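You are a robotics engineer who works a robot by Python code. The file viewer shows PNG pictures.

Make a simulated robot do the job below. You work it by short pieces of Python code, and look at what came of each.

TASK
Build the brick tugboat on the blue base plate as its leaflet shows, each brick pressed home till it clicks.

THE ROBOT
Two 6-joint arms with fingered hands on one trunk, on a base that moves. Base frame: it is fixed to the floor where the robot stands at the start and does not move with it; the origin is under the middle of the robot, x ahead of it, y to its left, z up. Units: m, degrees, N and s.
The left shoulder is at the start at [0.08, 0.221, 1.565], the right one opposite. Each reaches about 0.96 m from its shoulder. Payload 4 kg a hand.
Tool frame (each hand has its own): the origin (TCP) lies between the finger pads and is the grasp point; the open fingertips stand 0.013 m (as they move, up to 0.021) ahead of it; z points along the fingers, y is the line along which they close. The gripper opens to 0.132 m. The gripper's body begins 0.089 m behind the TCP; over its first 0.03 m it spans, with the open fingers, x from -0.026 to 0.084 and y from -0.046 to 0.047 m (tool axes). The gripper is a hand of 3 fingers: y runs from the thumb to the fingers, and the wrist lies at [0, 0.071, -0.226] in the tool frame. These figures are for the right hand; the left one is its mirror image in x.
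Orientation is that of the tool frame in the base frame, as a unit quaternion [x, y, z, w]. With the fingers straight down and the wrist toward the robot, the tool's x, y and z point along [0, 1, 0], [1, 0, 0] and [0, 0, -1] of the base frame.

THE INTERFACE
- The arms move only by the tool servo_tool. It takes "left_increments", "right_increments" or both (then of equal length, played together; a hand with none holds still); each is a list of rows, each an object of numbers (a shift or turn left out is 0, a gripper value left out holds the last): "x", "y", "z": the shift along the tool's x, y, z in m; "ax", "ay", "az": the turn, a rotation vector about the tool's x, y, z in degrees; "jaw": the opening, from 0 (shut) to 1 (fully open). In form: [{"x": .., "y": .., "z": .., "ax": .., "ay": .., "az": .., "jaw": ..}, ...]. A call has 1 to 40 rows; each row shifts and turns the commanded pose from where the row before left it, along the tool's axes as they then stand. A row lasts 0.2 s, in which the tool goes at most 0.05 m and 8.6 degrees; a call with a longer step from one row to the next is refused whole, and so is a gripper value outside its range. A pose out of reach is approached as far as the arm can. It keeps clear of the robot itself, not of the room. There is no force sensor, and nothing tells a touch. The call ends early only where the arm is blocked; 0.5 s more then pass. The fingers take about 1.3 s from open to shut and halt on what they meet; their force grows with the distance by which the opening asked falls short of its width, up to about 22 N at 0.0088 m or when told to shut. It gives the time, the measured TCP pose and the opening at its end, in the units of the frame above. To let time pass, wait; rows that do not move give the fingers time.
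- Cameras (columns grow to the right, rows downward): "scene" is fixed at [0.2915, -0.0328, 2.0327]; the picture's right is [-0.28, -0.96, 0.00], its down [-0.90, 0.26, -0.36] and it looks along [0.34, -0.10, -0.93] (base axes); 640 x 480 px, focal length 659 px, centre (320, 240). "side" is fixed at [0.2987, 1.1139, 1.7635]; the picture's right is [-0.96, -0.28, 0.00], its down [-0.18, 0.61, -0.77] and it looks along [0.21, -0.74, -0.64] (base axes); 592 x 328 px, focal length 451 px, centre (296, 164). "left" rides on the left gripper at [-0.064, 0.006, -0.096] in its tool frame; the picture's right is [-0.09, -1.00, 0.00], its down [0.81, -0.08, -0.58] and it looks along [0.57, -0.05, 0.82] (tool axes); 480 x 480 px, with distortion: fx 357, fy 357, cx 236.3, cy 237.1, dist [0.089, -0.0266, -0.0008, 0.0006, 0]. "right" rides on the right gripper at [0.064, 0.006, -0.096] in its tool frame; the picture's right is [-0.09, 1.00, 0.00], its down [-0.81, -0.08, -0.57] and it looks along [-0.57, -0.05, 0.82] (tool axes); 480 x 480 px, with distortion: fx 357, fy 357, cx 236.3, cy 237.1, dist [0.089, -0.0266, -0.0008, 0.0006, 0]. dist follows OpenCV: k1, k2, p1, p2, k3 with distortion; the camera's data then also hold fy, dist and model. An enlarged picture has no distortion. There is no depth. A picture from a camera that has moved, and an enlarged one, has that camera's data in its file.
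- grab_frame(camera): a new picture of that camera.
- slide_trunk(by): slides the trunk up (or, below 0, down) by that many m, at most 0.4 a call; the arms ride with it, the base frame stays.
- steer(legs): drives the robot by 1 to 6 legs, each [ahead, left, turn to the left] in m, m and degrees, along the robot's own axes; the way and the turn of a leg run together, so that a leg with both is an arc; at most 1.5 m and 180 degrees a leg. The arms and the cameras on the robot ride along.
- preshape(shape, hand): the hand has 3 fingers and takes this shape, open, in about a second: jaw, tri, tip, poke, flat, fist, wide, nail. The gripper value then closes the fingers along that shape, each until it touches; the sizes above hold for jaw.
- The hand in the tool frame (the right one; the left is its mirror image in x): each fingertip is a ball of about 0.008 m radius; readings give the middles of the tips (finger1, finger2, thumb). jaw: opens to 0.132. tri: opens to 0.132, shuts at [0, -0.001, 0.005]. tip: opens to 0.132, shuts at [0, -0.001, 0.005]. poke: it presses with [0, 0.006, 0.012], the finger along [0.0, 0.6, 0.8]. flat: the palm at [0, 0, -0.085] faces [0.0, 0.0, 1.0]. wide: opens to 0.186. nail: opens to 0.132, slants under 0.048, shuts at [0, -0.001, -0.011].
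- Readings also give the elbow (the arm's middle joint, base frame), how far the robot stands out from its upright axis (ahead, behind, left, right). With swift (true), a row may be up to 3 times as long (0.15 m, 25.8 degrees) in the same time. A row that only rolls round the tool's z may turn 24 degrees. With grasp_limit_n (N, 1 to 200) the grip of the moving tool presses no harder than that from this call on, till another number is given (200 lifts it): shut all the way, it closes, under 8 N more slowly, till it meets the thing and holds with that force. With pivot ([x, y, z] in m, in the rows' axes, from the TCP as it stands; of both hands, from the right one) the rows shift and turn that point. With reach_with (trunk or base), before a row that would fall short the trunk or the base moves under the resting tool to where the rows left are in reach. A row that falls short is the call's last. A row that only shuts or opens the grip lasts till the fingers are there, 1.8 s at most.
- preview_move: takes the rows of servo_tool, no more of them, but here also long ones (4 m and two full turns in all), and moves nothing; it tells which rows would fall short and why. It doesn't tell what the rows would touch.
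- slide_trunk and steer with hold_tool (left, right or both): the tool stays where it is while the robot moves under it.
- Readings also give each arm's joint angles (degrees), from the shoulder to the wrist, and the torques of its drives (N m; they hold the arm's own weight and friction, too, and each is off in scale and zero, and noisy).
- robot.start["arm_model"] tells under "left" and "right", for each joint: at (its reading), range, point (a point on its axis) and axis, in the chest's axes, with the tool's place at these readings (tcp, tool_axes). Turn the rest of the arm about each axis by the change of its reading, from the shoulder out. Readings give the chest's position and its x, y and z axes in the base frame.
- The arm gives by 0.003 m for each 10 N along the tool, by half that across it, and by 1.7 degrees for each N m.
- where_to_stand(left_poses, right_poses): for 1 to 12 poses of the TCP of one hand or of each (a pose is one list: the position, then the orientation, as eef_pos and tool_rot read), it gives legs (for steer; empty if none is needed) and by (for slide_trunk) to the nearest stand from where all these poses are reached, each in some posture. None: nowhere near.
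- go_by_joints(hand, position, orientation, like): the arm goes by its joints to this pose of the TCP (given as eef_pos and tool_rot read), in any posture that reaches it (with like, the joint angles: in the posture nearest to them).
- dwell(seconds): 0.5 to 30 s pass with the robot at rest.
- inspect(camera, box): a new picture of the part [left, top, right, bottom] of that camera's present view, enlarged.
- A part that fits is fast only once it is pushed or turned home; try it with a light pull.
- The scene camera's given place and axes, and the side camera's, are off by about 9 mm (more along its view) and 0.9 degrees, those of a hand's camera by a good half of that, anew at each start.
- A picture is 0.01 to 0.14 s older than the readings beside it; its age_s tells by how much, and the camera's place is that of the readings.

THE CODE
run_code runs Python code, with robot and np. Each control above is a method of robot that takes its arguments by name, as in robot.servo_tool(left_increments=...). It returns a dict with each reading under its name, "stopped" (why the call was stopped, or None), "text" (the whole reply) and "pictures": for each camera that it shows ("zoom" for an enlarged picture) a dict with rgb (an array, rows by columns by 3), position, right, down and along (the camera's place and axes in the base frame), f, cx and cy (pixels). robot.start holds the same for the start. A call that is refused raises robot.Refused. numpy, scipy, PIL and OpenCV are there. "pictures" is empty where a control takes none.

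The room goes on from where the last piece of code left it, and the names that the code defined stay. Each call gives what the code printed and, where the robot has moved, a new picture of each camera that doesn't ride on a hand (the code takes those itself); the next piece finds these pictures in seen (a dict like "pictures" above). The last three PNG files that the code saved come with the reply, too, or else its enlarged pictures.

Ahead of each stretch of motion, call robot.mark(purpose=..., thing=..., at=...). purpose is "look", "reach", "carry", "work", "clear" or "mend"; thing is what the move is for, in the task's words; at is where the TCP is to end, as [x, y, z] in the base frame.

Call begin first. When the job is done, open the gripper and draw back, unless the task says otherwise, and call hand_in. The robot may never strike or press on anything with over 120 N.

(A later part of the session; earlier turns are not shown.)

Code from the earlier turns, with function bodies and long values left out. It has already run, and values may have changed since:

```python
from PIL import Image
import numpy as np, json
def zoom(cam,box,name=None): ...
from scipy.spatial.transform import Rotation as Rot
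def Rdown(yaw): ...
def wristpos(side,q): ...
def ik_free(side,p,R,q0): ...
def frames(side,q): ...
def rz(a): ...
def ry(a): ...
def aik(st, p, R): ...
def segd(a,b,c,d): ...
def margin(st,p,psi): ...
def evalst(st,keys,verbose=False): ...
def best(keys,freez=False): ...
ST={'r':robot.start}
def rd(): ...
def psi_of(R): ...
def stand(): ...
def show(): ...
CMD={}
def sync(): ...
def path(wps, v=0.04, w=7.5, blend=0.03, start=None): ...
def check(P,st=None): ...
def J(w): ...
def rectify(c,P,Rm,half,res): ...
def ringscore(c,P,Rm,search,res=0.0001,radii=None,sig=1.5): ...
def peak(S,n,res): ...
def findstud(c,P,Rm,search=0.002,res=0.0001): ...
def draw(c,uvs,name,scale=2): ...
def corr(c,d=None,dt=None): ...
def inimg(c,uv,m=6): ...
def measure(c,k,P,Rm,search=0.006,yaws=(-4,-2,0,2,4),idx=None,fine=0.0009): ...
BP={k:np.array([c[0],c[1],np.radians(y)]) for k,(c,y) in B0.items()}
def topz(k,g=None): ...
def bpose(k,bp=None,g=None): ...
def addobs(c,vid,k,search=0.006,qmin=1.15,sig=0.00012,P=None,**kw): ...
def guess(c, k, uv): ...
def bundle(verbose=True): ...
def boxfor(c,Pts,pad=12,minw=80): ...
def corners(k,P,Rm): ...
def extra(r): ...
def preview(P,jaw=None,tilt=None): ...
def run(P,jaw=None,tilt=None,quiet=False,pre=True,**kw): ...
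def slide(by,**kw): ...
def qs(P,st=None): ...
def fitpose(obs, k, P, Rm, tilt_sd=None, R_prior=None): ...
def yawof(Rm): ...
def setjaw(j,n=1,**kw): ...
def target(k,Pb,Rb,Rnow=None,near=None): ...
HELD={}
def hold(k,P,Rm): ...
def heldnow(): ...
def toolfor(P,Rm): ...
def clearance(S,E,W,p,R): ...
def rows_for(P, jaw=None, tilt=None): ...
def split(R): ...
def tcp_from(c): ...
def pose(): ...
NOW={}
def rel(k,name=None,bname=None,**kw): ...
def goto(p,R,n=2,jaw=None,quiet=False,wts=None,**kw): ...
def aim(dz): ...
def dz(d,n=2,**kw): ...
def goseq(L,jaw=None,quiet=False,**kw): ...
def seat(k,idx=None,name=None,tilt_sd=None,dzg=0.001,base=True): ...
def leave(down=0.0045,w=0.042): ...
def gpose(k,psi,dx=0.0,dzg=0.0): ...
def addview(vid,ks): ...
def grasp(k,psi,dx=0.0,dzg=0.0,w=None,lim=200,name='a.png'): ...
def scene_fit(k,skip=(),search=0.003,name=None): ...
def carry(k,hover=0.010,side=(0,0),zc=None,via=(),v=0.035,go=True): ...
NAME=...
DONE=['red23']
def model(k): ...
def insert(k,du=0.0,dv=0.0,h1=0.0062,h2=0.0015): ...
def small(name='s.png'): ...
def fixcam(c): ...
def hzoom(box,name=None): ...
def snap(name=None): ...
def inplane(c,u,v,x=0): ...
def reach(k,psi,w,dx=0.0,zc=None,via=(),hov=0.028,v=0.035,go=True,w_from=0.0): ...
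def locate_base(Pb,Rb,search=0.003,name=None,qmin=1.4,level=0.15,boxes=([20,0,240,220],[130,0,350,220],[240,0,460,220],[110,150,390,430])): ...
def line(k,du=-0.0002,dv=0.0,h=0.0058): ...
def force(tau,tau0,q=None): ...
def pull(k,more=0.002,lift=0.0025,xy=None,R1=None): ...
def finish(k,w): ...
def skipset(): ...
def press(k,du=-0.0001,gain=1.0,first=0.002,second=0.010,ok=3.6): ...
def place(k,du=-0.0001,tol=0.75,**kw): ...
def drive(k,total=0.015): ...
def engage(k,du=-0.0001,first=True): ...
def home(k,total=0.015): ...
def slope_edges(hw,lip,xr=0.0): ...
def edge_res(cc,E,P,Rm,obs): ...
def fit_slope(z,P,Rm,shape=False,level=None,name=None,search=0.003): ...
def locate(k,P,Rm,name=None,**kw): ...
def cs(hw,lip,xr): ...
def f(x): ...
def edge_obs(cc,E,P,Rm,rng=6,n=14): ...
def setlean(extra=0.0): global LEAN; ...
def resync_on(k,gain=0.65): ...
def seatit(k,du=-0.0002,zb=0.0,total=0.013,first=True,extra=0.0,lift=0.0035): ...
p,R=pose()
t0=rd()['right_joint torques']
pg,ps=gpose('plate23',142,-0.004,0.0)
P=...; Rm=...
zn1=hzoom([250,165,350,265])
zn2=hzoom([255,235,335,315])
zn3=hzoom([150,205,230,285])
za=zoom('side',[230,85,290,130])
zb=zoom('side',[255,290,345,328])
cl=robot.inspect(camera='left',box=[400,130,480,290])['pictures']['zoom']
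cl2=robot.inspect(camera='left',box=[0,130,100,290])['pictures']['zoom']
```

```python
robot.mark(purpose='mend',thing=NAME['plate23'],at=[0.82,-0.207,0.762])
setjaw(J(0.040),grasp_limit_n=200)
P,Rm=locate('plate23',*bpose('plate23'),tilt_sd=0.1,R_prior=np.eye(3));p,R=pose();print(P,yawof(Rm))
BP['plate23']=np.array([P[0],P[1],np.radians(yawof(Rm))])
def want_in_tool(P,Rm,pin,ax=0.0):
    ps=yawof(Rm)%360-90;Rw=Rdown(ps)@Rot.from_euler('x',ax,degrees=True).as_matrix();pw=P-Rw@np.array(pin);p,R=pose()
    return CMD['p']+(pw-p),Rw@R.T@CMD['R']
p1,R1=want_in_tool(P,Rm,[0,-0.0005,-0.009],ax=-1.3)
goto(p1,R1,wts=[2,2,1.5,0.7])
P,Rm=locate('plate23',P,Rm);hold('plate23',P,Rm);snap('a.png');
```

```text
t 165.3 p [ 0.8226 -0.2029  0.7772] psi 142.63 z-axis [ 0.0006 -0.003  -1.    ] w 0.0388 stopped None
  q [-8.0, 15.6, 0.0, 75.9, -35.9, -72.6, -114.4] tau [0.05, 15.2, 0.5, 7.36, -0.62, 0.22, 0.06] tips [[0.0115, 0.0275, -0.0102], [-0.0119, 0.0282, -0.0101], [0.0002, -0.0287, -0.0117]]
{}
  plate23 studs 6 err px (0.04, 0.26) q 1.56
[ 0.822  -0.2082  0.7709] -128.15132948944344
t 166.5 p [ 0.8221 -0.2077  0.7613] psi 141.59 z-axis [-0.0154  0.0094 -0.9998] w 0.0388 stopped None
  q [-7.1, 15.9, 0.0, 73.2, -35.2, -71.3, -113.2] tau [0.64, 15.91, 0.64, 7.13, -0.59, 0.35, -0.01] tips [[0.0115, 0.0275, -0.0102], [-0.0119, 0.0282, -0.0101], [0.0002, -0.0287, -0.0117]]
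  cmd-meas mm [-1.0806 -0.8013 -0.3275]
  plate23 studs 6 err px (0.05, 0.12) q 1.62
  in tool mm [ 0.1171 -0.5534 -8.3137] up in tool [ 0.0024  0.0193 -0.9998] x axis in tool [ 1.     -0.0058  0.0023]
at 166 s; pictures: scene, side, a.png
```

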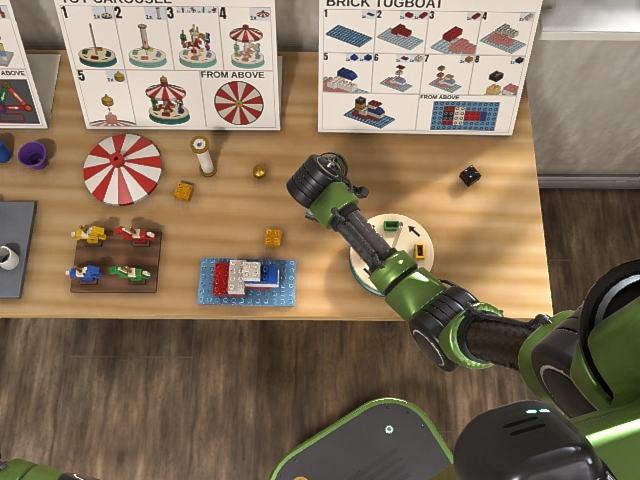

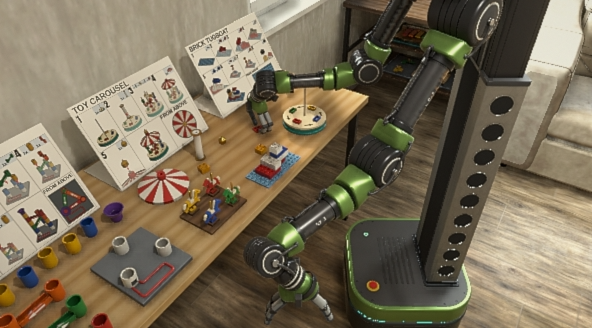

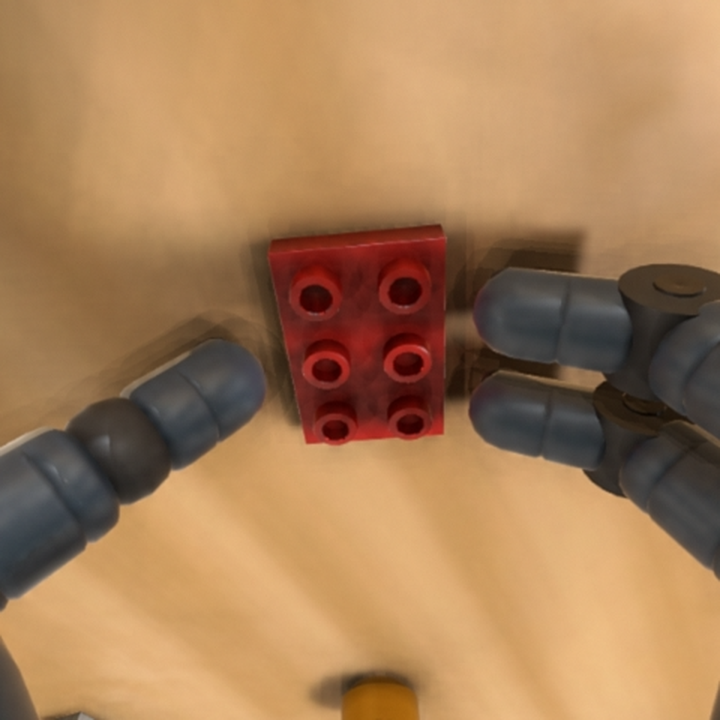

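```python
t0=rd()['right_joint torques']
goseq([(CMD['p']+[0,0,-0.0008],CMD['R']),(CMD['p']+[0,0,-0.0008],CMD['R'],0.0)],grasp_limit_n=10)
print('F',force(rd()['right_joint torques'],t0)[0]);snap('a.png')
P,Rm=locate('plate23',P,Rm,qmin=1.25,name='c.png');hold('plate23',P,Rm)
robot.mark(purpose='carry',thing=NAME['plate23'],at=[float(x) for x in CMD['p']+[0,0,0.012]])
goto(CMD['p']+[0,0,0.012],CMD['R'],wts=[2,4,6]);snap('b.png')
try:
    P,Rm=locate('plate23',*heldnow(),qmin=1.25);hold('plate23',P,Rm)
except Exception as ex: print('no fit',ex)
```

```text
t 167.8 p [ 0.8219 -0.2088  0.761 ] psi 141.48 z-axis [-0.0154  0.011  -0.9998] w 0.0244 stopped None
  q [-7.1, 15.9, 0.0, 73.1, -35.2, -71.1, -113.1] tau [0.97, 13.75, 0.45, 6.97, -0.69, 0.04, -0.04] tips [[0.0118, 0.0199, -0.0111], [-0.0116, 0.0206, -0.0109], [0.0002, -0.0205, -0.0134]]
  cmd-meas mm [-0.8733  0.2335 -0.9012]
F [ 1.0321 -0.3939 -0.9418]
  plate23 studs 6 err px (0.09, 0.95) q 1.53
  in tool mm [-0.2972 -1.1058 -9.0198] up in tool [ 0.0072  0.0161 -0.9998] x axis in tool [ 0.9999 -0.0139  0.007 ]
t 168.9 p [ 0.8221 -0.2099  0.7715] psi 141.66 z-axis [-0.0155  0.0158 -0.9998] w 0.0222 stopped None
  q [-6.8, 15.5, 0.0, 75.5, -34.5, -72.5, -114.5] tau [1.42, 15.18, 0.48, 7.6, -0.53, 0.14, -0.02] tips [[0.0117, 0.0185, -0.0098], [-0.0122, 0.0192, -0.0116], [0.0006, -0.0186, -0.0127]]
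  cmd-meas mm [-1.0212  1.3309  0.665 ]
  plate23 studs 6 err px (0.09, 1.33) q 1.54
  in tool mm [-0.198  -1.9059 -7.7436] up in tool [ 0.004   0.0016 -1.    ] x axis in tool [ 1.     -0.0004  0.004 ]
at 169 s; pictures: scene, side, a.png, c.png, b.png
```

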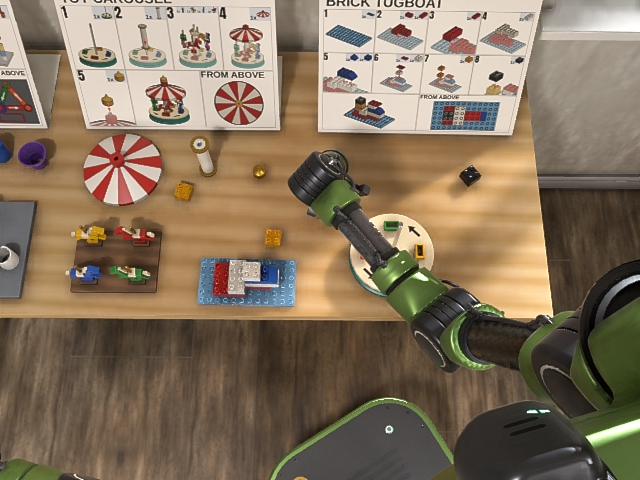

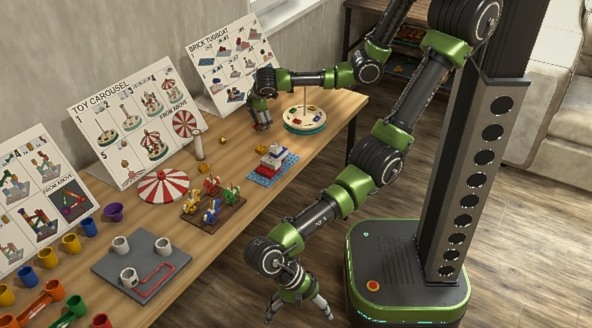

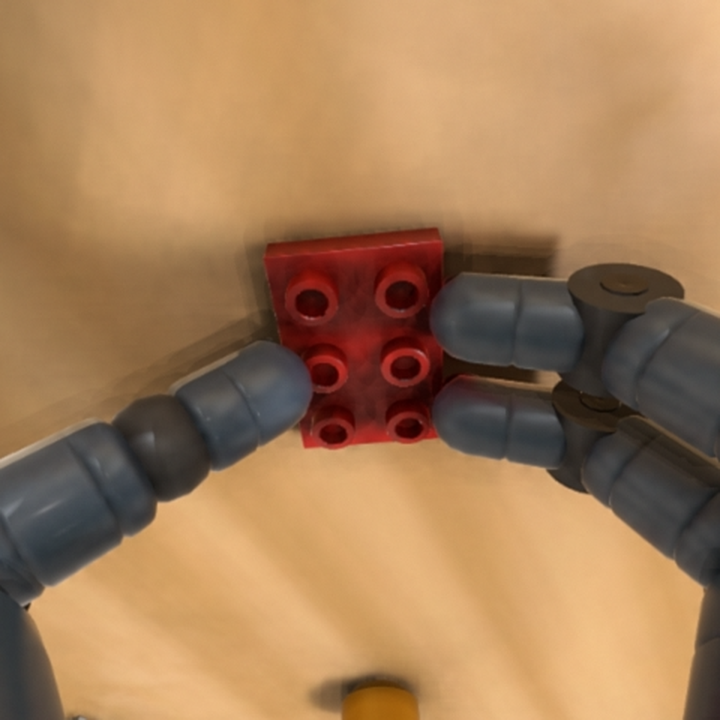

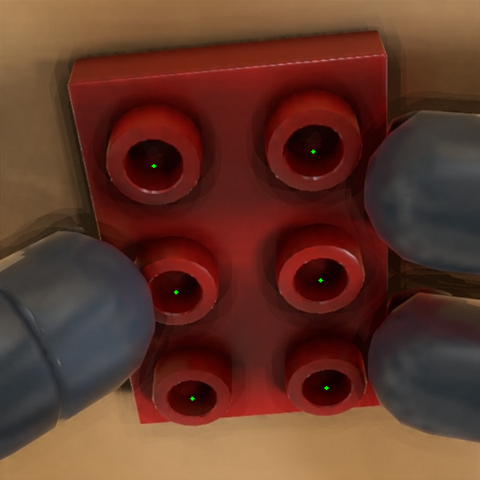

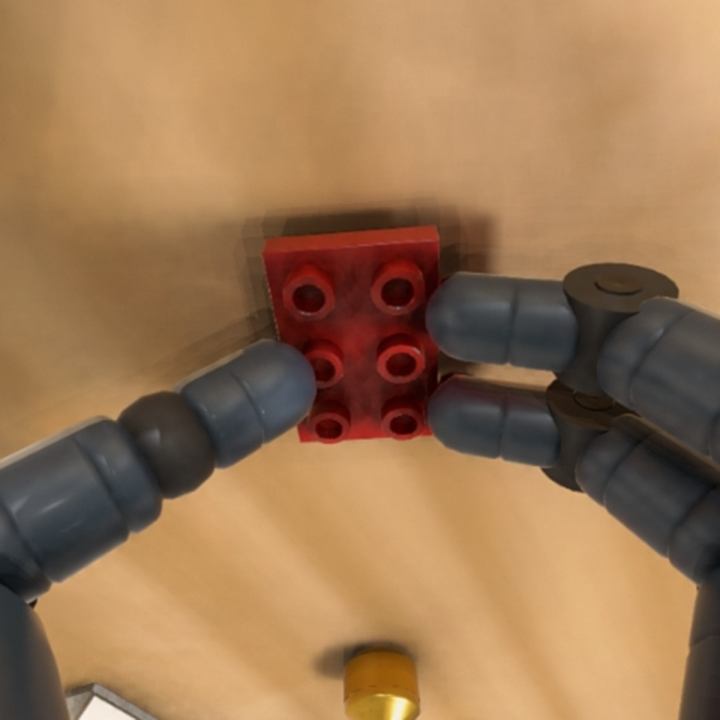

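```python
robot.mark(purpose='carry',thing=NAME['plate23'],at=[0.80,-0.18,0.785])
goto(CMD['p']+[-0.012,0.015,0.010],Rot.from_euler('z',3,degrees=True).as_matrix()@CMD['R'],wts=[1,2,2,2,1]);snap('b.png')
P,Rm=locate('plate23',*heldnow(),qmin=1.25,name='c.png');hold('plate23',P,Rm)
```

```text
t 170.3 p [ 0.8098 -0.1956  0.7833] psi 144.52 z-axis [-0.0171  0.0114 -0.9998] w 0.0222 stopped None
  q [-9.0, 14.2, 0.0, 79.0, -34.1, -73.9, -116.6] tau [0.09, 15.2, 0.45, 7.49, -0.52, 0.17, 0.06] tips [[0.0117, 0.0185, -0.0098], [-0.0122, 0.0192, -0.0116], [0.0006, -0.0186, -0.0127]]
  cmd-meas mm [-0.7709  2.0064 -1.1186]
  plate23 studs 6 err px (0.09, 1.72) q 1.56
  in tool mm [-0.1185 -1.9123 -7.8314] up in tool [ 0.0027  0.0002 -1.    ] x axis in tool [1.     0.     0.0027]
at 170 s; pictures: scene, side, b.png, c.png
```

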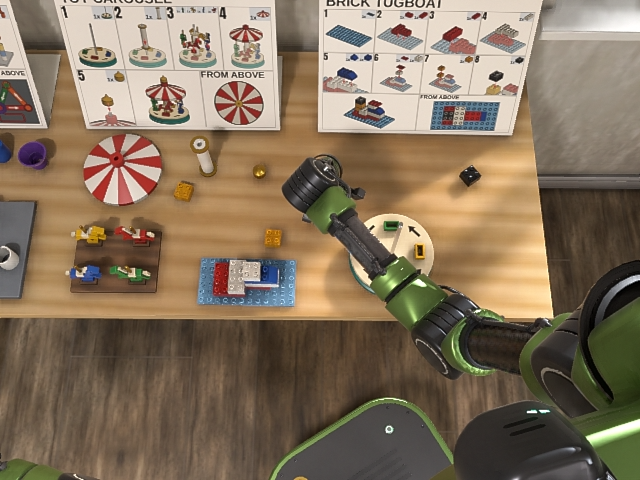

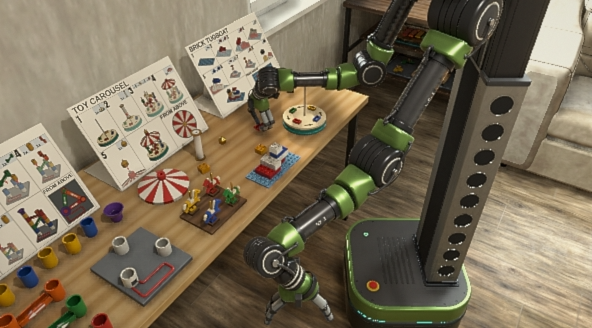

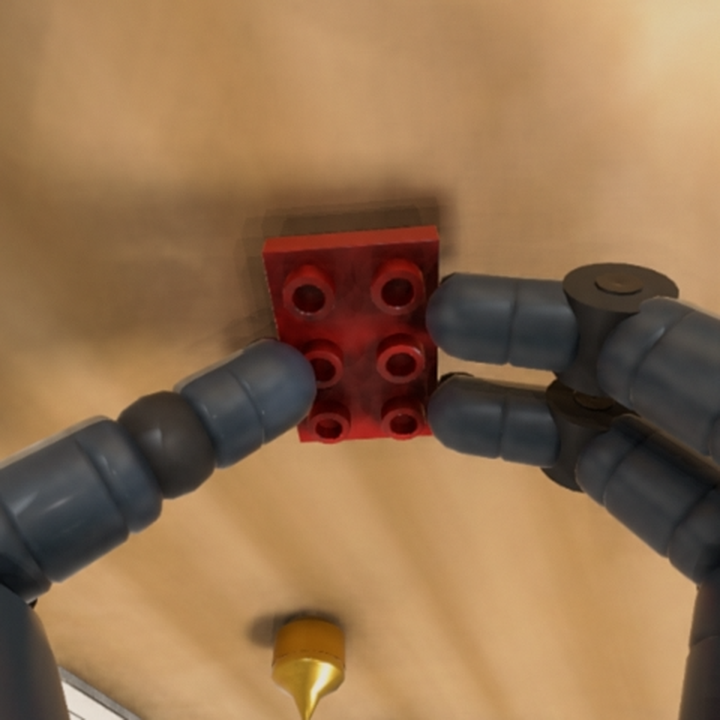

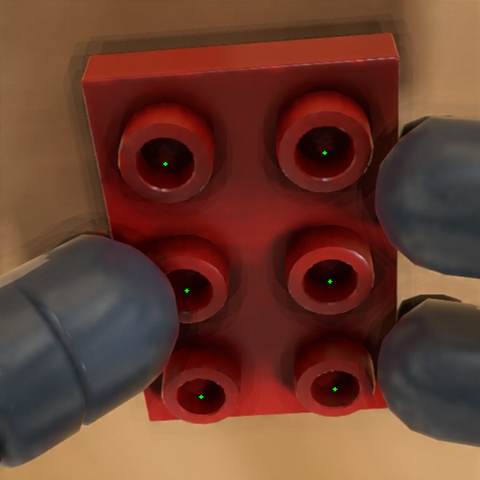

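```python
scene_fit('base',skip=skipset())
Pb,Rb=bpose('base');Pt,Rt=target('plate23',Pb,Rb,Rdown(163)@HELD['R']);pt,Rtool=toolfor(Pt,Rt);ps,tl=split(Rtool);NOW['base']=(Pb,Rb);CMD['p']=pose()[0];p0=CMD['p']
P=path([([0.765,-0.125,0.872],154),([pt[0],pt[1],0.875],ps),(pt+[0,0,0.009],ps)],v=0.022,blend=0.03);check(P)
robot.mark(purpose='carry',thing=NAME['plate23'],at=[float(x) for x in pt])
run(P,tilt=tl);snap('a.png');rel('plate23',qmin=1.25);
```

```text
scene base 36 shift mm [-0.6  -1.09] turn -0.75 err 0.17
rows 13 min margin (np.float64(25.5), array([ 0.6992, -0.0395,  0.8737]), 161, array([ -32.,   12.,   96.,  -36.,  -89., -120.])) min clearance 0.069
t 173.4 p [ 0.6897 -0.0259  0.8512] psi 161.91 z-axis [-0.0012  0.0005 -1.    ] w 0.0222 stopped None
  q [-34.1, 11.9, 0.0, 93.6, -36.2, -87.8, -117.2] tau [0.54, 14.02, 0.06, 7.18, -0.61, 0.32, 0.06] tips [[0.0117, 0.0185, -0.0098], [-0.0122, 0.0192, -0.0116], [0.0006, -0.0186, -0.0127]]
  cmd-meas mm [ 0.4564 -1.8827  2.7636]
  base studs 38 (on bricks 3) err (0.08, 0.65) P [ 0.6999 -0.0059  0.7693] yaw -108.03 up [-0.0001  0.0017  1.    ]
  plate23 studs 6 err px (0.11, 1.33) q 1.43
  in tool mm [-0.2971 -1.9051 -7.6065] up in tool [ 0.0041  0.0016 -1.    ] x axis in tool [1.     0.0007 0.0041]
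  >> offset U,V,up mm [-2.05 -1.6   6.31] turn deg [-0.02  0.33 -0.1 ]
at 173 s; pictures: scene, side, a.png
```

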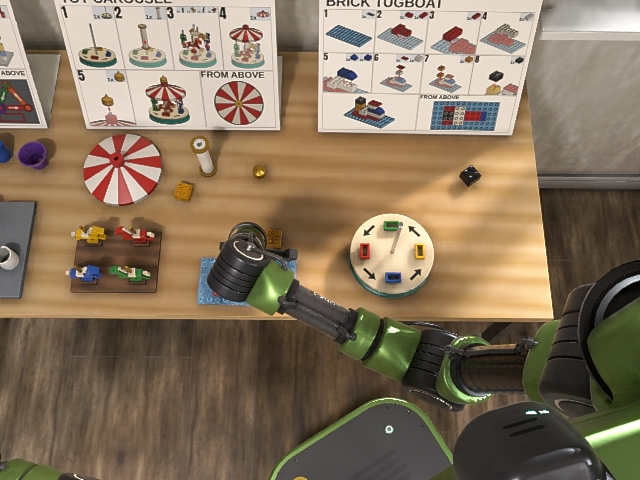

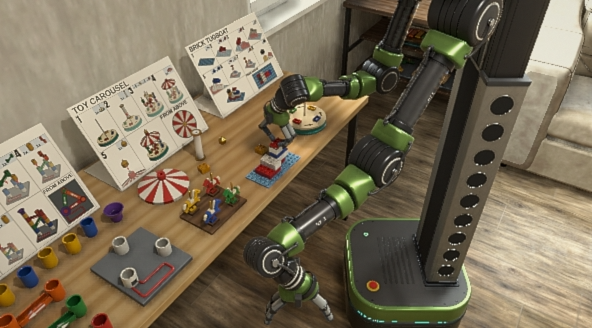

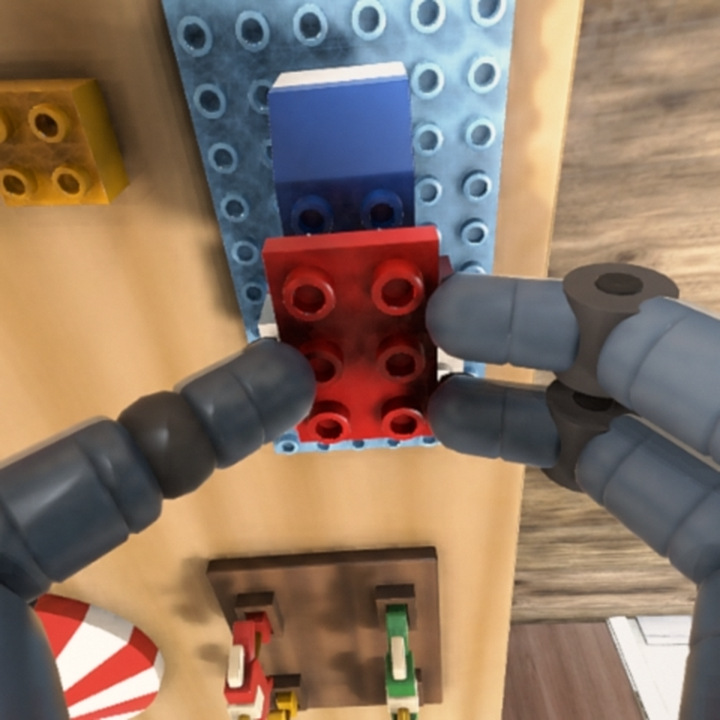

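```python
_locate1=locate
def locate(k,P,Rm,**kw):
    if k=='plate23' and 'idx' not in kw: kw['idx']=[0,1,2,4,5];kw['qmin']=1.25
    return _locate1(k,P,Rm,**kw)
rel('plate23')
ok=engage('plate23',du=-0.0001);print(ok)
```

```text
base studs 39 (on bricks 4) err (0.08, 0.66) P [ 0.6999 -0.0059  0.7693] yaw -108.03 up [0.     0.0017 1.    ]
  plate23 studs 5 err px (0.03, 0.12) q 1.5
  in tool mm [-0.203  -1.9135 -7.7248] up in tool [ 0.0022 -0.0001 -1.    ] x axis in tool [1.     0.0009 0.0022]
  >> offset U,V,up mm [-1.95 -1.6   6.43] turn deg [-0.11  0.22 -0.11]
  base studs 41 (on bricks 0) err (0.09, 1.18) P [ 0.6991 -0.0064  0.7705] yaw -107.88 up [-0.0001 -0.0016  1.    ]
  plate23 studs 5 err px (0.03, 0.1) q 1.52
  in tool mm [-0.1749 -1.9099 -7.76  ] up in tool [ 0.0015 -0.0001 -1.    ] x axis in tool [1.     0.0008 0.0015]
  >> offset U,V,up mm [-0.78  0.07  6.13] turn deg [ 0.38 -0.43 -0.1 ]
  base studs 42 (on bricks 0) err (0.09, 0.92) P [ 0.6986 -0.0078  0.7709] yaw -107.95 up [-0.0004 -0.0009  1.    ]
  plate23 studs 5 err px (0.05, 0.11) q 1.5
  in tool mm [-0.1007 -1.9156 -7.9085] up in tool [ 0.0112 -0.0045 -0.9999] x axis in tool [0.9999 0.0012 0.0112]
  >> offset U,V,up mm [0.27 0.65 3.57] turn deg [-0.27  0.4   0.27]
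  F [-0.8769  1.2118 -3.6213]
True
at 175 s; pictures: scene, side, s.png
```

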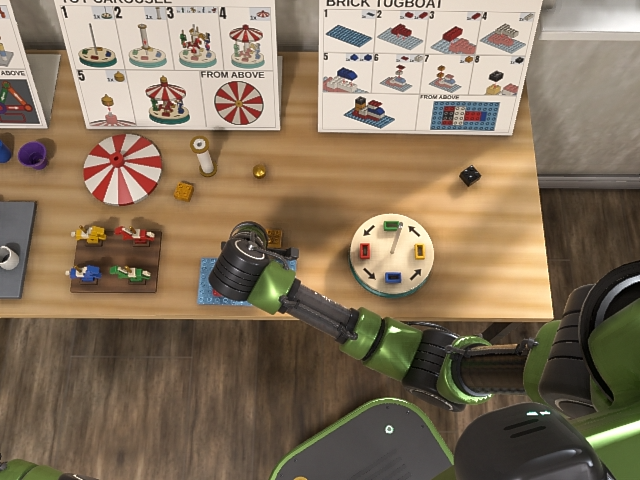

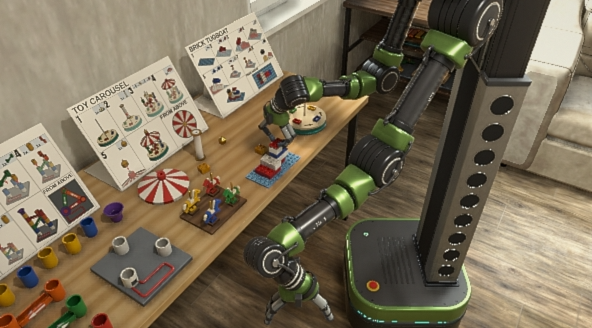

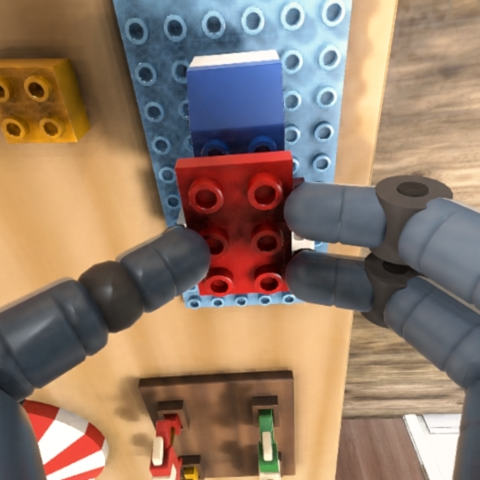

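```python
Rb=NOW['base'][1];p1=CMD['p']+Rb@np.array([-0.0002,-0.0008,0]);R1=Rot.from_rotvec(Rb@np.radians([0,0,-0.15])).as_matrix()@CMD['R']
goseq([(p1+[0,0,0.0018],R1),(p1+[0,0,0.0018],R1),(p1+[0,0,0.0005],R1),(p1+[0,0,-0.0005],R1)]);e,a=rel('plate23');print(force(rd()['right_joint torques'],NOW['t0'])[0]);small()
```

```text
t 176.1 p [ 0.69   -0.0283  0.8479] psi 162.33 z-axis [-0.0007 -0.0052 -1.    ] w 0.022 stopped None
  q [-33.9, 11.8, 0.0, 93.2, -36.3, -87.2, -117.6] tau [-0.19, 13.37, 0.32, 6.47, -0.41, 0.24, 0.13] tips [[0.0122, 0.0195, -0.0098], [-0.0122, 0.0192, -0.0116], [0.0006, -0.0186, -0.0127]]
  cmd-meas mm [ 0.2425 -1.616   1.229 ]
  base studs 40 (on bricks 0) err (0.06, 1.11) P [ 0.6995 -0.0065  0.7692] yaw -107.78 up [-0.0002 -0.0002  1.    ]
  plate23 studs 5 err px (0.05, 0.11) q 1.5
  in tool mm [-0.1118 -1.9121 -7.8485] up in tool [ 0.012  -0.0016 -0.9999] x axis in tool [0.9999 0.0014 0.012 ]
  >> offset U,V,up mm [-0.44 -0.44  3.37] turn deg [-0.05  0.37  0.03]
[-0.9648 -0.0341 -2.1264]
at 176 s; pictures: scene, side, s.png
```

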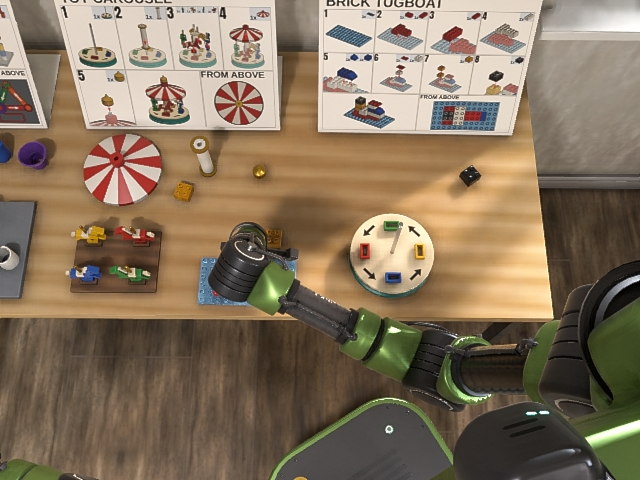

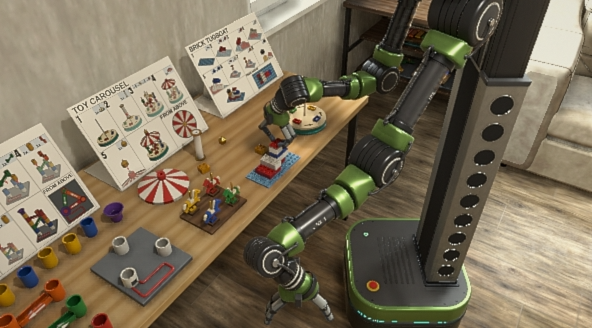

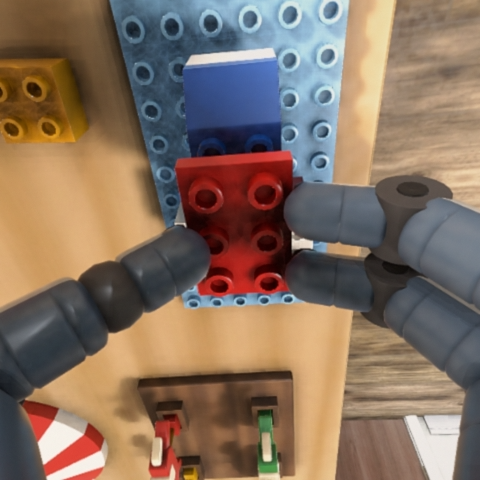

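```python
Rb=NOW['base'][1];p1=CMD['p']+Rb@np.array([0.0002,0.0003,0]);R=CMD['R'];NOW['pre']=(p1.copy(),R.copy())
robot.mark(purpose='work',thing=NAME['plate23'],at=[float(x) for x in aim(0)[0]])
goseq([(p1,R),(p1+[0,0,-0.0015],R),(p1+[0,0,-0.0035],R)]);e,a=rel('plate23');print(force(rd()['right_joint torques'],NOW['t0'])[0]);small()
```

```text
t 177.1 p [ 0.6896 -0.0286  0.8475] psi 162.26 z-axis [ 0.0002 -0.0038 -1.    ] w 0.0222 stopped None
  q [-33.9, 11.8, 0.0, 92.9, -36.3, -86.9, -117.3] tau [0.38, 11.79, 0.55, 5.03, -0.17, 0.57, 0.22] tips [[0.012, 0.0188, -0.0113], [-0.0122, 0.0192, -0.0116], [0.0006, -0.0186, -0.0127]]
  cmd-meas mm [ 0.9095 -1.6086 -1.8794]
  base studs 41 (on bricks 0) err (0.08, 1.03) P [ 0.6986 -0.0066  0.77  ] yaw -107.82 up [ 0.0001 -0.0007  1.    ]
  plate23 studs 5 err px (0.04, 0.1) q 1.5
  in tool mm [-0.0323 -1.8039 -8.1326] up in tool [ 0.0227  0.0026 -0.9997] x axis in tool [0.9997 0.0025 0.0227]
  >> offset U,V,up mm [-0.41 -0.09  2.39] turn deg [ 0.24  1.06 -0.07]
[-2.4528  1.3212 -7.2474]
at 177 s; pictures: scene, side, s.png
```

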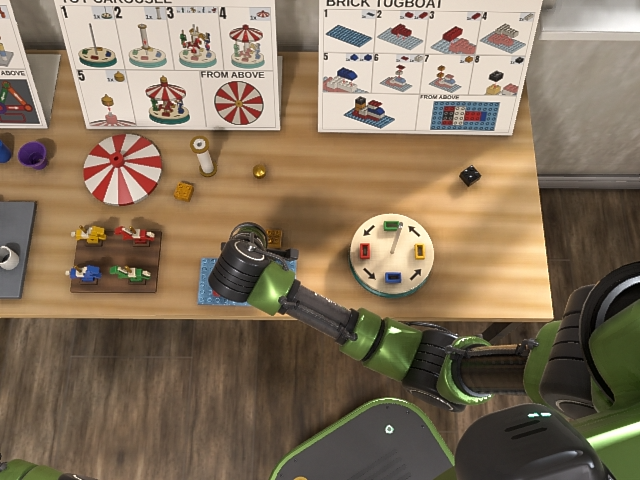

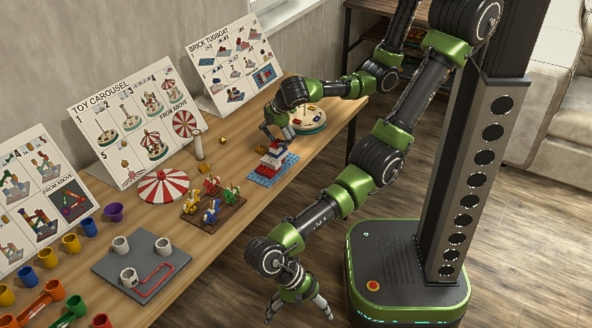

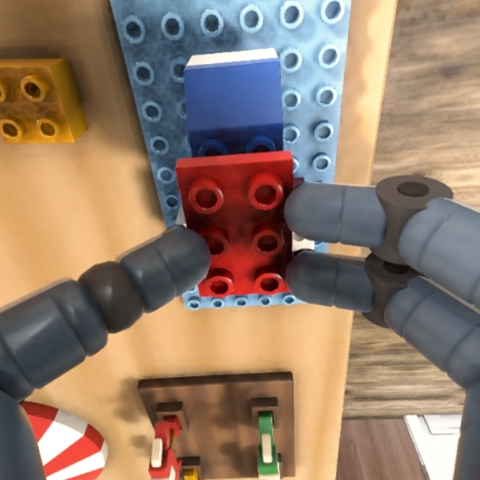

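```python
Rb=NOW['base'][1];U,V=Rb[:,0],Rb[:,1]
goto(CMD['p']+Rb@np.array([0.0003,-0.0005,-0.0065]),Rot.from_rotvec(V*np.radians(-1.8)).as_matrix()@CMD['R'],4)
e,a=rel('plate23');print(force(rd()['right_joint torques'],NOW['t0'])[0]);small()
```

```text
t 178.3 p [ 0.6892 -0.0272  0.8453] psi 162.42 z-axis [-0.0033 -0.0312 -0.9995] w 0.0235 stopped None
  q [-34.2, 12.6, 0.0, 91.0, -37.2, -87.3, -117.4] tau [0.3, 9.91, 0.44, 2.58, -0.12, 0.72, 0.38] tips [[0.012, 0.0188, -0.0113], [-0.012, 0.0185, -0.0118], [0.0006, -0.0186, -0.0127]]
  cmd-meas mm [ 0.7468 -3.1502 -6.2121]
  base studs 42 (on bricks 0) err (0.08, 0.7) P [ 0.6982 -0.0051  0.7714] yaw -107.66 up [-0.0001  0.0007  1.    ]
  plate23 studs 4 err px (0.02, 0.14) q 1.26
  in tool mm [ 0.5573 -1.9609 -8.9897] up in tool [ 0.0866 -0.0142 -0.9961] x axis in tool [0.9962 0.0019 0.0866]
  >> offset U,V,up mm [ 0.1  -0.   -0.26] turn deg [-0.48  3.24  0.01]
[ -3.2344   3.6014 -13.96  ]
at 178 s; pictures: scene, side, s.png
```

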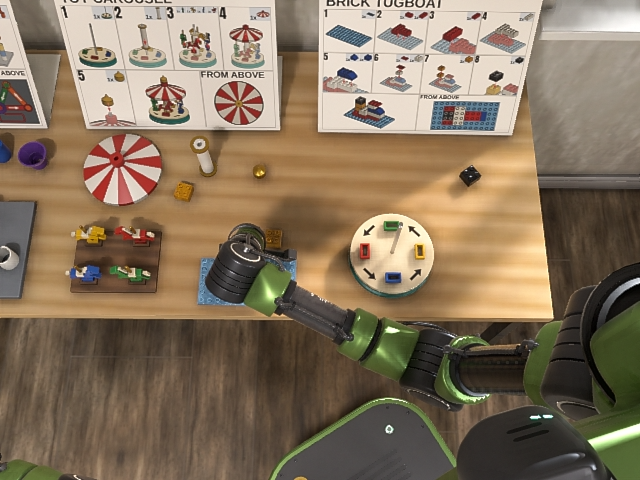

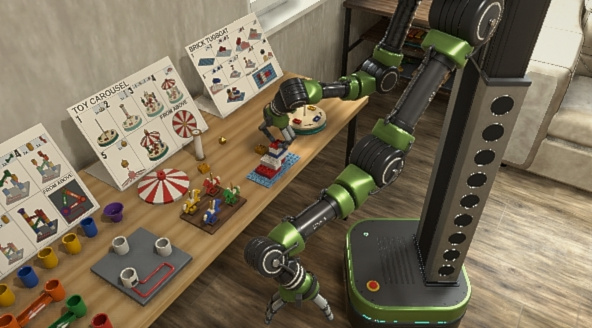

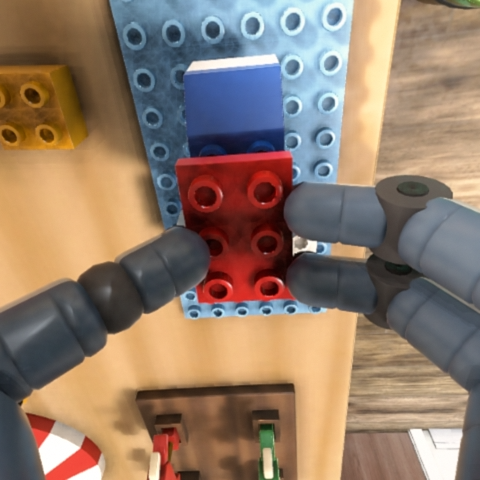

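```python
pp,Rp=NOW['pre'];zn=pose()[0][2]+0.0022
pn=np.array([pp[0],pp[1],zn])
robot.mark(purpose='work',thing=NAME['plate23'],at=[float(x) for x in pn-U*0.009])
goseq([((CMD['p']+pn)/2,Rp),(pn,Rp),(pn,Rp,J(0.034)),(pn-U*0.0045,Rp),(pn-U*0.009,Rp)],grasp_limit_n=200)
NOW['base']=locate_base(*NOW['base']);Pt,Rt=target('plate23',*NOW['base'],NOW['tgt'][1])
P,Rm=locate('plate23',Pt+[0,0,0.001],Rt,idx=list(range(6)));hold('plate23',P,Rm);rel('plate23',idx=list(range(6)));snap('a.png');
```

```text
t 180.2 p [ 0.6917 -0.0192  0.846 ] psi 162.36 z-axis [ 0.001  -0.0076 -1.    ] w 0.0334 stopped None
  q [-34.4, 12.9, 0.0, 91.2, -36.8, -86.8, -116.7] tau [0.24, 14.55, 0.61, 6.75, -0.63, 0.21, 0.04] tips [[0.0122, 0.0247, -0.0097], [-0.0117, 0.025, -0.0111], [-0.0004, -0.0258, -0.0125]]
  cmd-meas mm [ 1.5866 -2.4118  1.5455]
  base studs 33 (on bricks 3) err (0.12, 0.97) P [ 0.6987 -0.006   0.77  ] yaw -107.58 up [0.0004 0.0004 1.    ]
  plate23 studs 6 err px (0.09, 0.24) q 1.45
  in tool mm [ 9.7124 -2.9586 -7.3893] up in tool [ 0.0841 -0.0092 -0.9964] x axis in tool [ 0.9965 -0.0011  0.0841]
  base studs 33 (on bricks 3) err (0.12, 0.97) P [ 0.6987 -0.006   0.77  ] yaw -107.58 up [0.0004 0.0004 1.    ]
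  plate23 studs 6 err px (0.07, 0.21) q 1.41
  in tool mm [ 9.6712 -2.9579 -7.3459] up in tool [ 0.0858 -0.008  -0.9963] x axis in tool [ 0.9963 -0.0006  0.0858]
  >> offset U,V,up mm [0.43 0.16 0.17] turn deg [-0.25  4.55 -0.01]
at 180 s; pictures: scene, side, a.png
```

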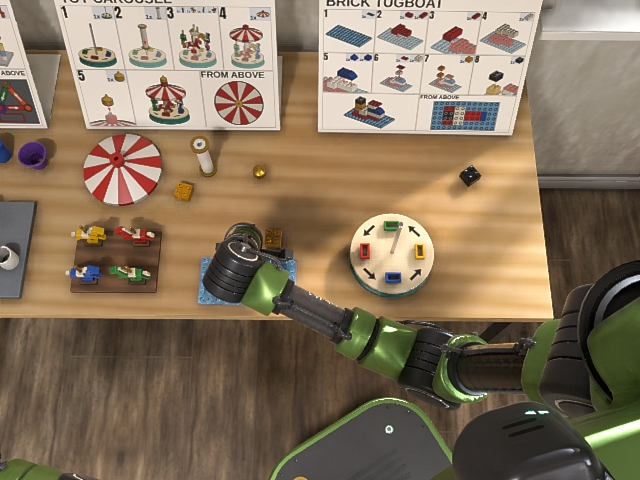

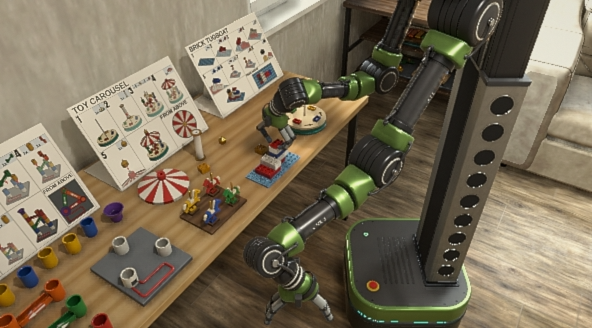

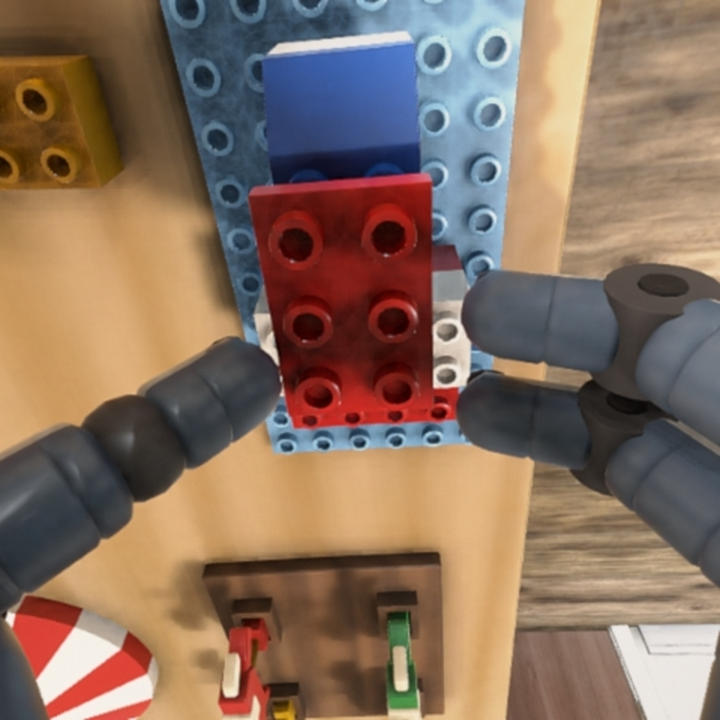

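```python
Rb=NOW['base'][1];U,V=Rb[:,0],Rb[:,1];R=CMD['R']
p1=CMD['p']+U*0.0008+V*0.0012+[0,0,-0.0005]
goseq([(p1,R),(p1,R,0.0)],grasp_limit_n=10);rel('plate23',idx=[1,2,4,5,0])
LEAN=np.array([0.12,-0.08,-1]);e,a=drive('plate23',0.011)
```

```text
t 181.8 p [ 0.6955 -0.0213  0.8461] psi 162.41 z-axis [ 0.0035 -0.0087 -1.    ] w 0.021 stopped None
  q [-34.2, 12.9, 0.0, 91.2, -36.7, -86.7, -116.8] tau [0.1, 12.93, 0.35, 5.82, -0.34, 0.12, 0.02] tips [[0.0118, 0.0191, -0.0104], [-0.0118, 0.019, -0.0108], [0.0007, -0.0187, -0.0117]]
  cmd-meas mm [-1.3943 -1.4547  0.9481]
  base studs 29 (on bricks 0) err (0.09, 0.83) P [ 0.702  -0.0073  0.7697] yaw -107.40 up [0.0002 0.0018 1.    ]
  plate23 studs 5 err px (0.15, 0.65) q 1.45
  in tool mm [ 8.9171 -2.0802 -6.9235] up in tool [ 0.0847 -0.0101 -0.9964] x axis in tool [ 0.9964 -0.0029  0.0848]
  >> offset U,V,up mm [0.34 0.03 0.14] turn deg [-0.24  4.55  0.01]
t 183.0 p [ 0.6942 -0.0205  0.844 ] psi 162.26 z-axis [ 0.0116 -0.0065 -0.9999] w 0.0223 stopped None
  q [-34.3, 12.7, 0.0, 90.7, -36.9, -85.8, -116.2] tau [0.92, 4.99, 0.79, 0.43, 0.45, -0.39, -0.02] tips [[0.0113, 0.0188, -0.0123], [-0.0119, 0.0193, -0.0123], [-0.0003, -0.0176, -0.0139]]
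  cmd-meas mm [-1.2719 -3.3213 -7.9912]
  F [  0.1609   0.5903 -18.2896]
  base studs 33 (on bricks 0) err (0.12, 0.85) P [ 0.7012 -0.0069  0.771 ] yaw -107.64 up [-0.0013  0.0017  1.    ]
  plate23 studs 5 err px (0.21, 0.8) q 1.41
  in tool mm [ 8.4757 -2.7619 -9.8537] up in tool [ 0.0066 -0.0161 -0.9998] x axis in tool [ 1.     -0.002   0.0067]
  >> offset U,V,up mm [-0.42  0.21 -0.32] turn deg [-0.27  0.3   0.01]
at 183 s; pictures: scene, side, s.png
```

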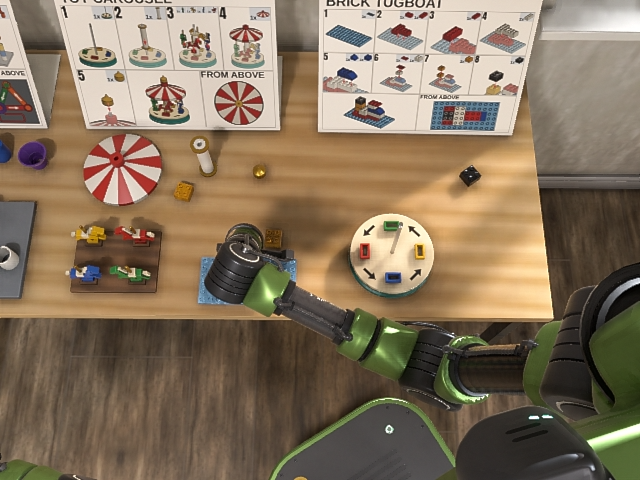

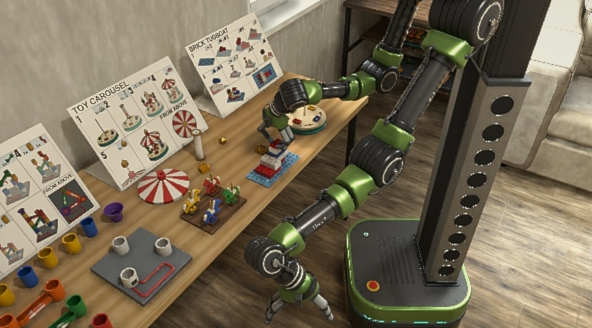

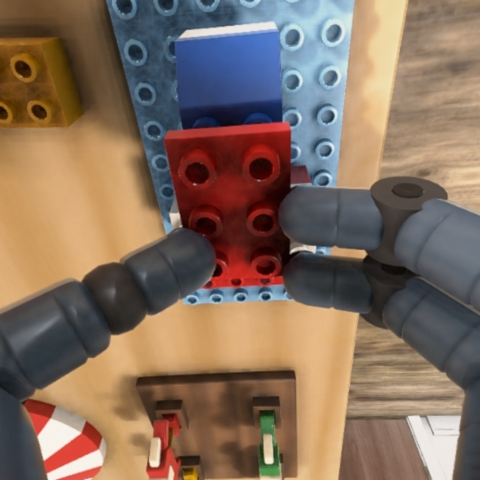

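```python
pull('plate23',more=0.002,lift=0.0055)
```

```text
t 184.8 p [ 0.693  -0.0225  0.8483] psi 162.31 z-axis [ 0.0011 -0.0076 -1.    ] w 0.0198 stopped None
  q [-34.2, 12.9, 0.0, 91.6, -36.7, -87.0, -117.1] tau [0.02, 16.08, 0.52, 7.27, -0.75, 0.31, 0.08] tips [[0.0118, 0.017, -0.0112], [-0.0123, 0.0182, -0.011], [-0.0002, -0.0175, -0.0127]]
  cmd-meas mm [ 1.1332 -0.319   2.2353]
  base studs 32 (on bricks 0) err (0.11, 0.89) P [ 0.6993 -0.009   0.774 ] yaw -107.63 up [0.0166 0.0028 0.9999]
  plate23 studs 5 err px (0.22, 0.73) q 1.35
  in tool mm [ 8.4323 -3.3558 -8.5494] up in tool [ 0.0069 -0.0259 -0.9996] x axis in tool [ 1.     -0.0017  0.007 ]
  >> offset U,V,up mm [-0.31  0.2  -0.51] turn deg [-0.43  0.44  0.04]
  plate rose under the brick, mm 3.2
at 185 s; pictures: scene, side, s.png
```

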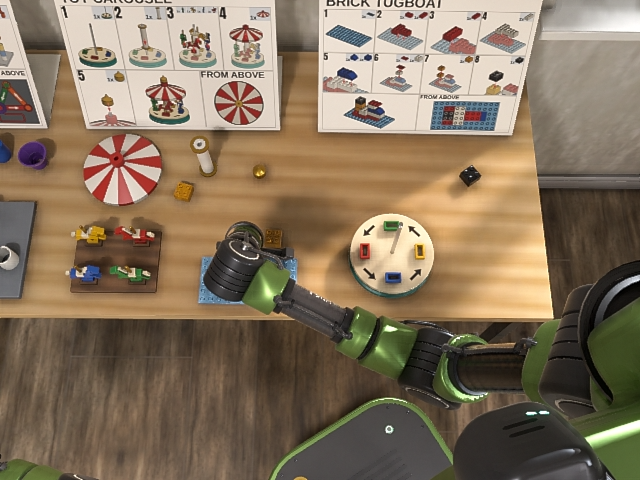

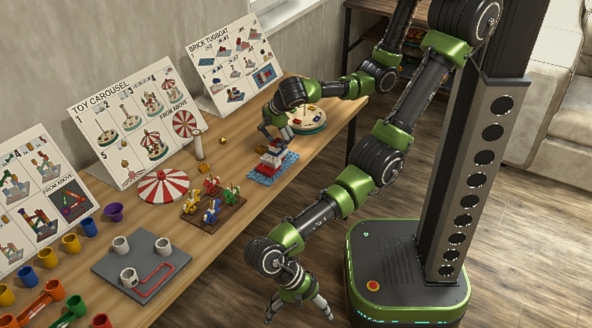

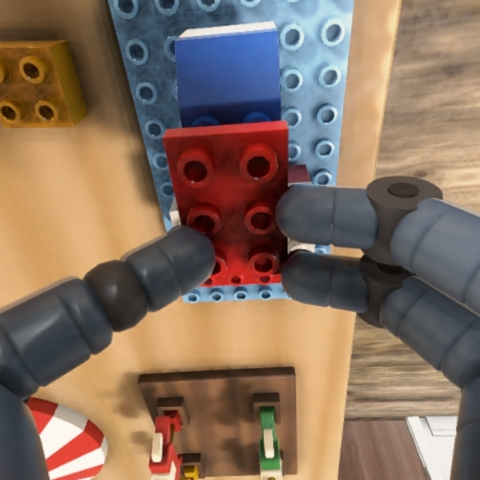

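```python
robot.mark(purpose='clear',thing=NAME['plate23'],at=[float(x) for x in CMD['p']+[0,0,-0.004]])
p=CMD['p']+[0,0,-0.004];R=CMD['R'];goseq([((CMD['p']+p)/2,R),(p,R),(p,R,J(0.040))],quiet=True);DONE.append('plate23')
pg,ps=gpose('orA',160,-0.0045);CMD['p']=pose()[0];p0=CMD['p']
P=path([([p0[0],p0[1],0.885],162),([pg[0],pg[1],0.885],ps)],v=0.035,blend=0.02);check(P)
robot.mark(purpose='reach',thing=NAME['orA'],at=[float(x) for x in pg])
run(P,grasp_limit_n=200)
r=robot.preshape(shape='tip',hand='right');ST['r']=r;CMD['jaw']=1.0;show();snap('a.png')
scene_fit('base',skip=skipset())
```

```text
rows 5 min margin (np.float64(25.2), array([ 0.7065, -0.029 ,  0.8845]), 162, array([ -32.,   14.,   95.,  -36.,  -90., -121.])) min clearance 0.142
t 188.2 p [ 0.772  -0.0743  0.8862] psi 160.12 z-axis [ 0.0016 -0.0022 -1.    ] w 0.0399 stopped None
  q [-23.0, 17.2, 0.0, 91.8, -33.2, -85.7, -126.6] tau [1.09, 16.81, 0.71, 7.42, -0.77, 0.55, 0.06] tips [[0.0123, 0.0277, -0.0108], [-0.0117, 0.0283, -0.0107], [-0.0003, -0.0286, -0.0116]]
  cmd-meas mm [ 1.2424 -0.1434 -1.2151]
t 189.2 p [ 0.7721 -0.0742  0.8865] psi 160.09 z-axis [ 0.0025 -0.002  -1.    ] w 0.1299 stopped None
  q [-23.0, 17.2, 0.0, 91.9, -33.2, -85.7, -126.6] tau [0.74, 16.36, 0.57, 7.13, -0.52, 0.34, 0.02] tips [[0.0124, 0.0698, 0.0059], [-0.0112, 0.0703, 0.006], [-0.0006, -0.0736, 0.0052]]
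Traceback (most recent call last):
  File "code94", line 9, in <module>
    scene_fit('base',skip=skipset())
    ~~~~~~~~~^^^^^^^^^^^^^^^^^^^^^^^
  File "code42", line 6, in scene_fit
    s=least_squares(f,BP[k],loss='soft_l1',f_scale=0.4,x_scale=1e-3)
  File "code42", line 5, in <lambda>
    f=lambda x:np.concatenate([proj(cc,np.array([x[0],x[1],P[2]])+rz(x[2])@M[i])[0]-u for i,u,q in m])
               ~~~~~~~~~~~~~~^^^^^^^^^^^^^^^^^^^^^^^^^^^^^^^^^^^^^^^^^^^^^^^^^^^^^^^^^^^^^^^^^^^^^^^^^
ValueError: need at least one array to concatenate
at 189 s; pictures: scene, side, a.png
```

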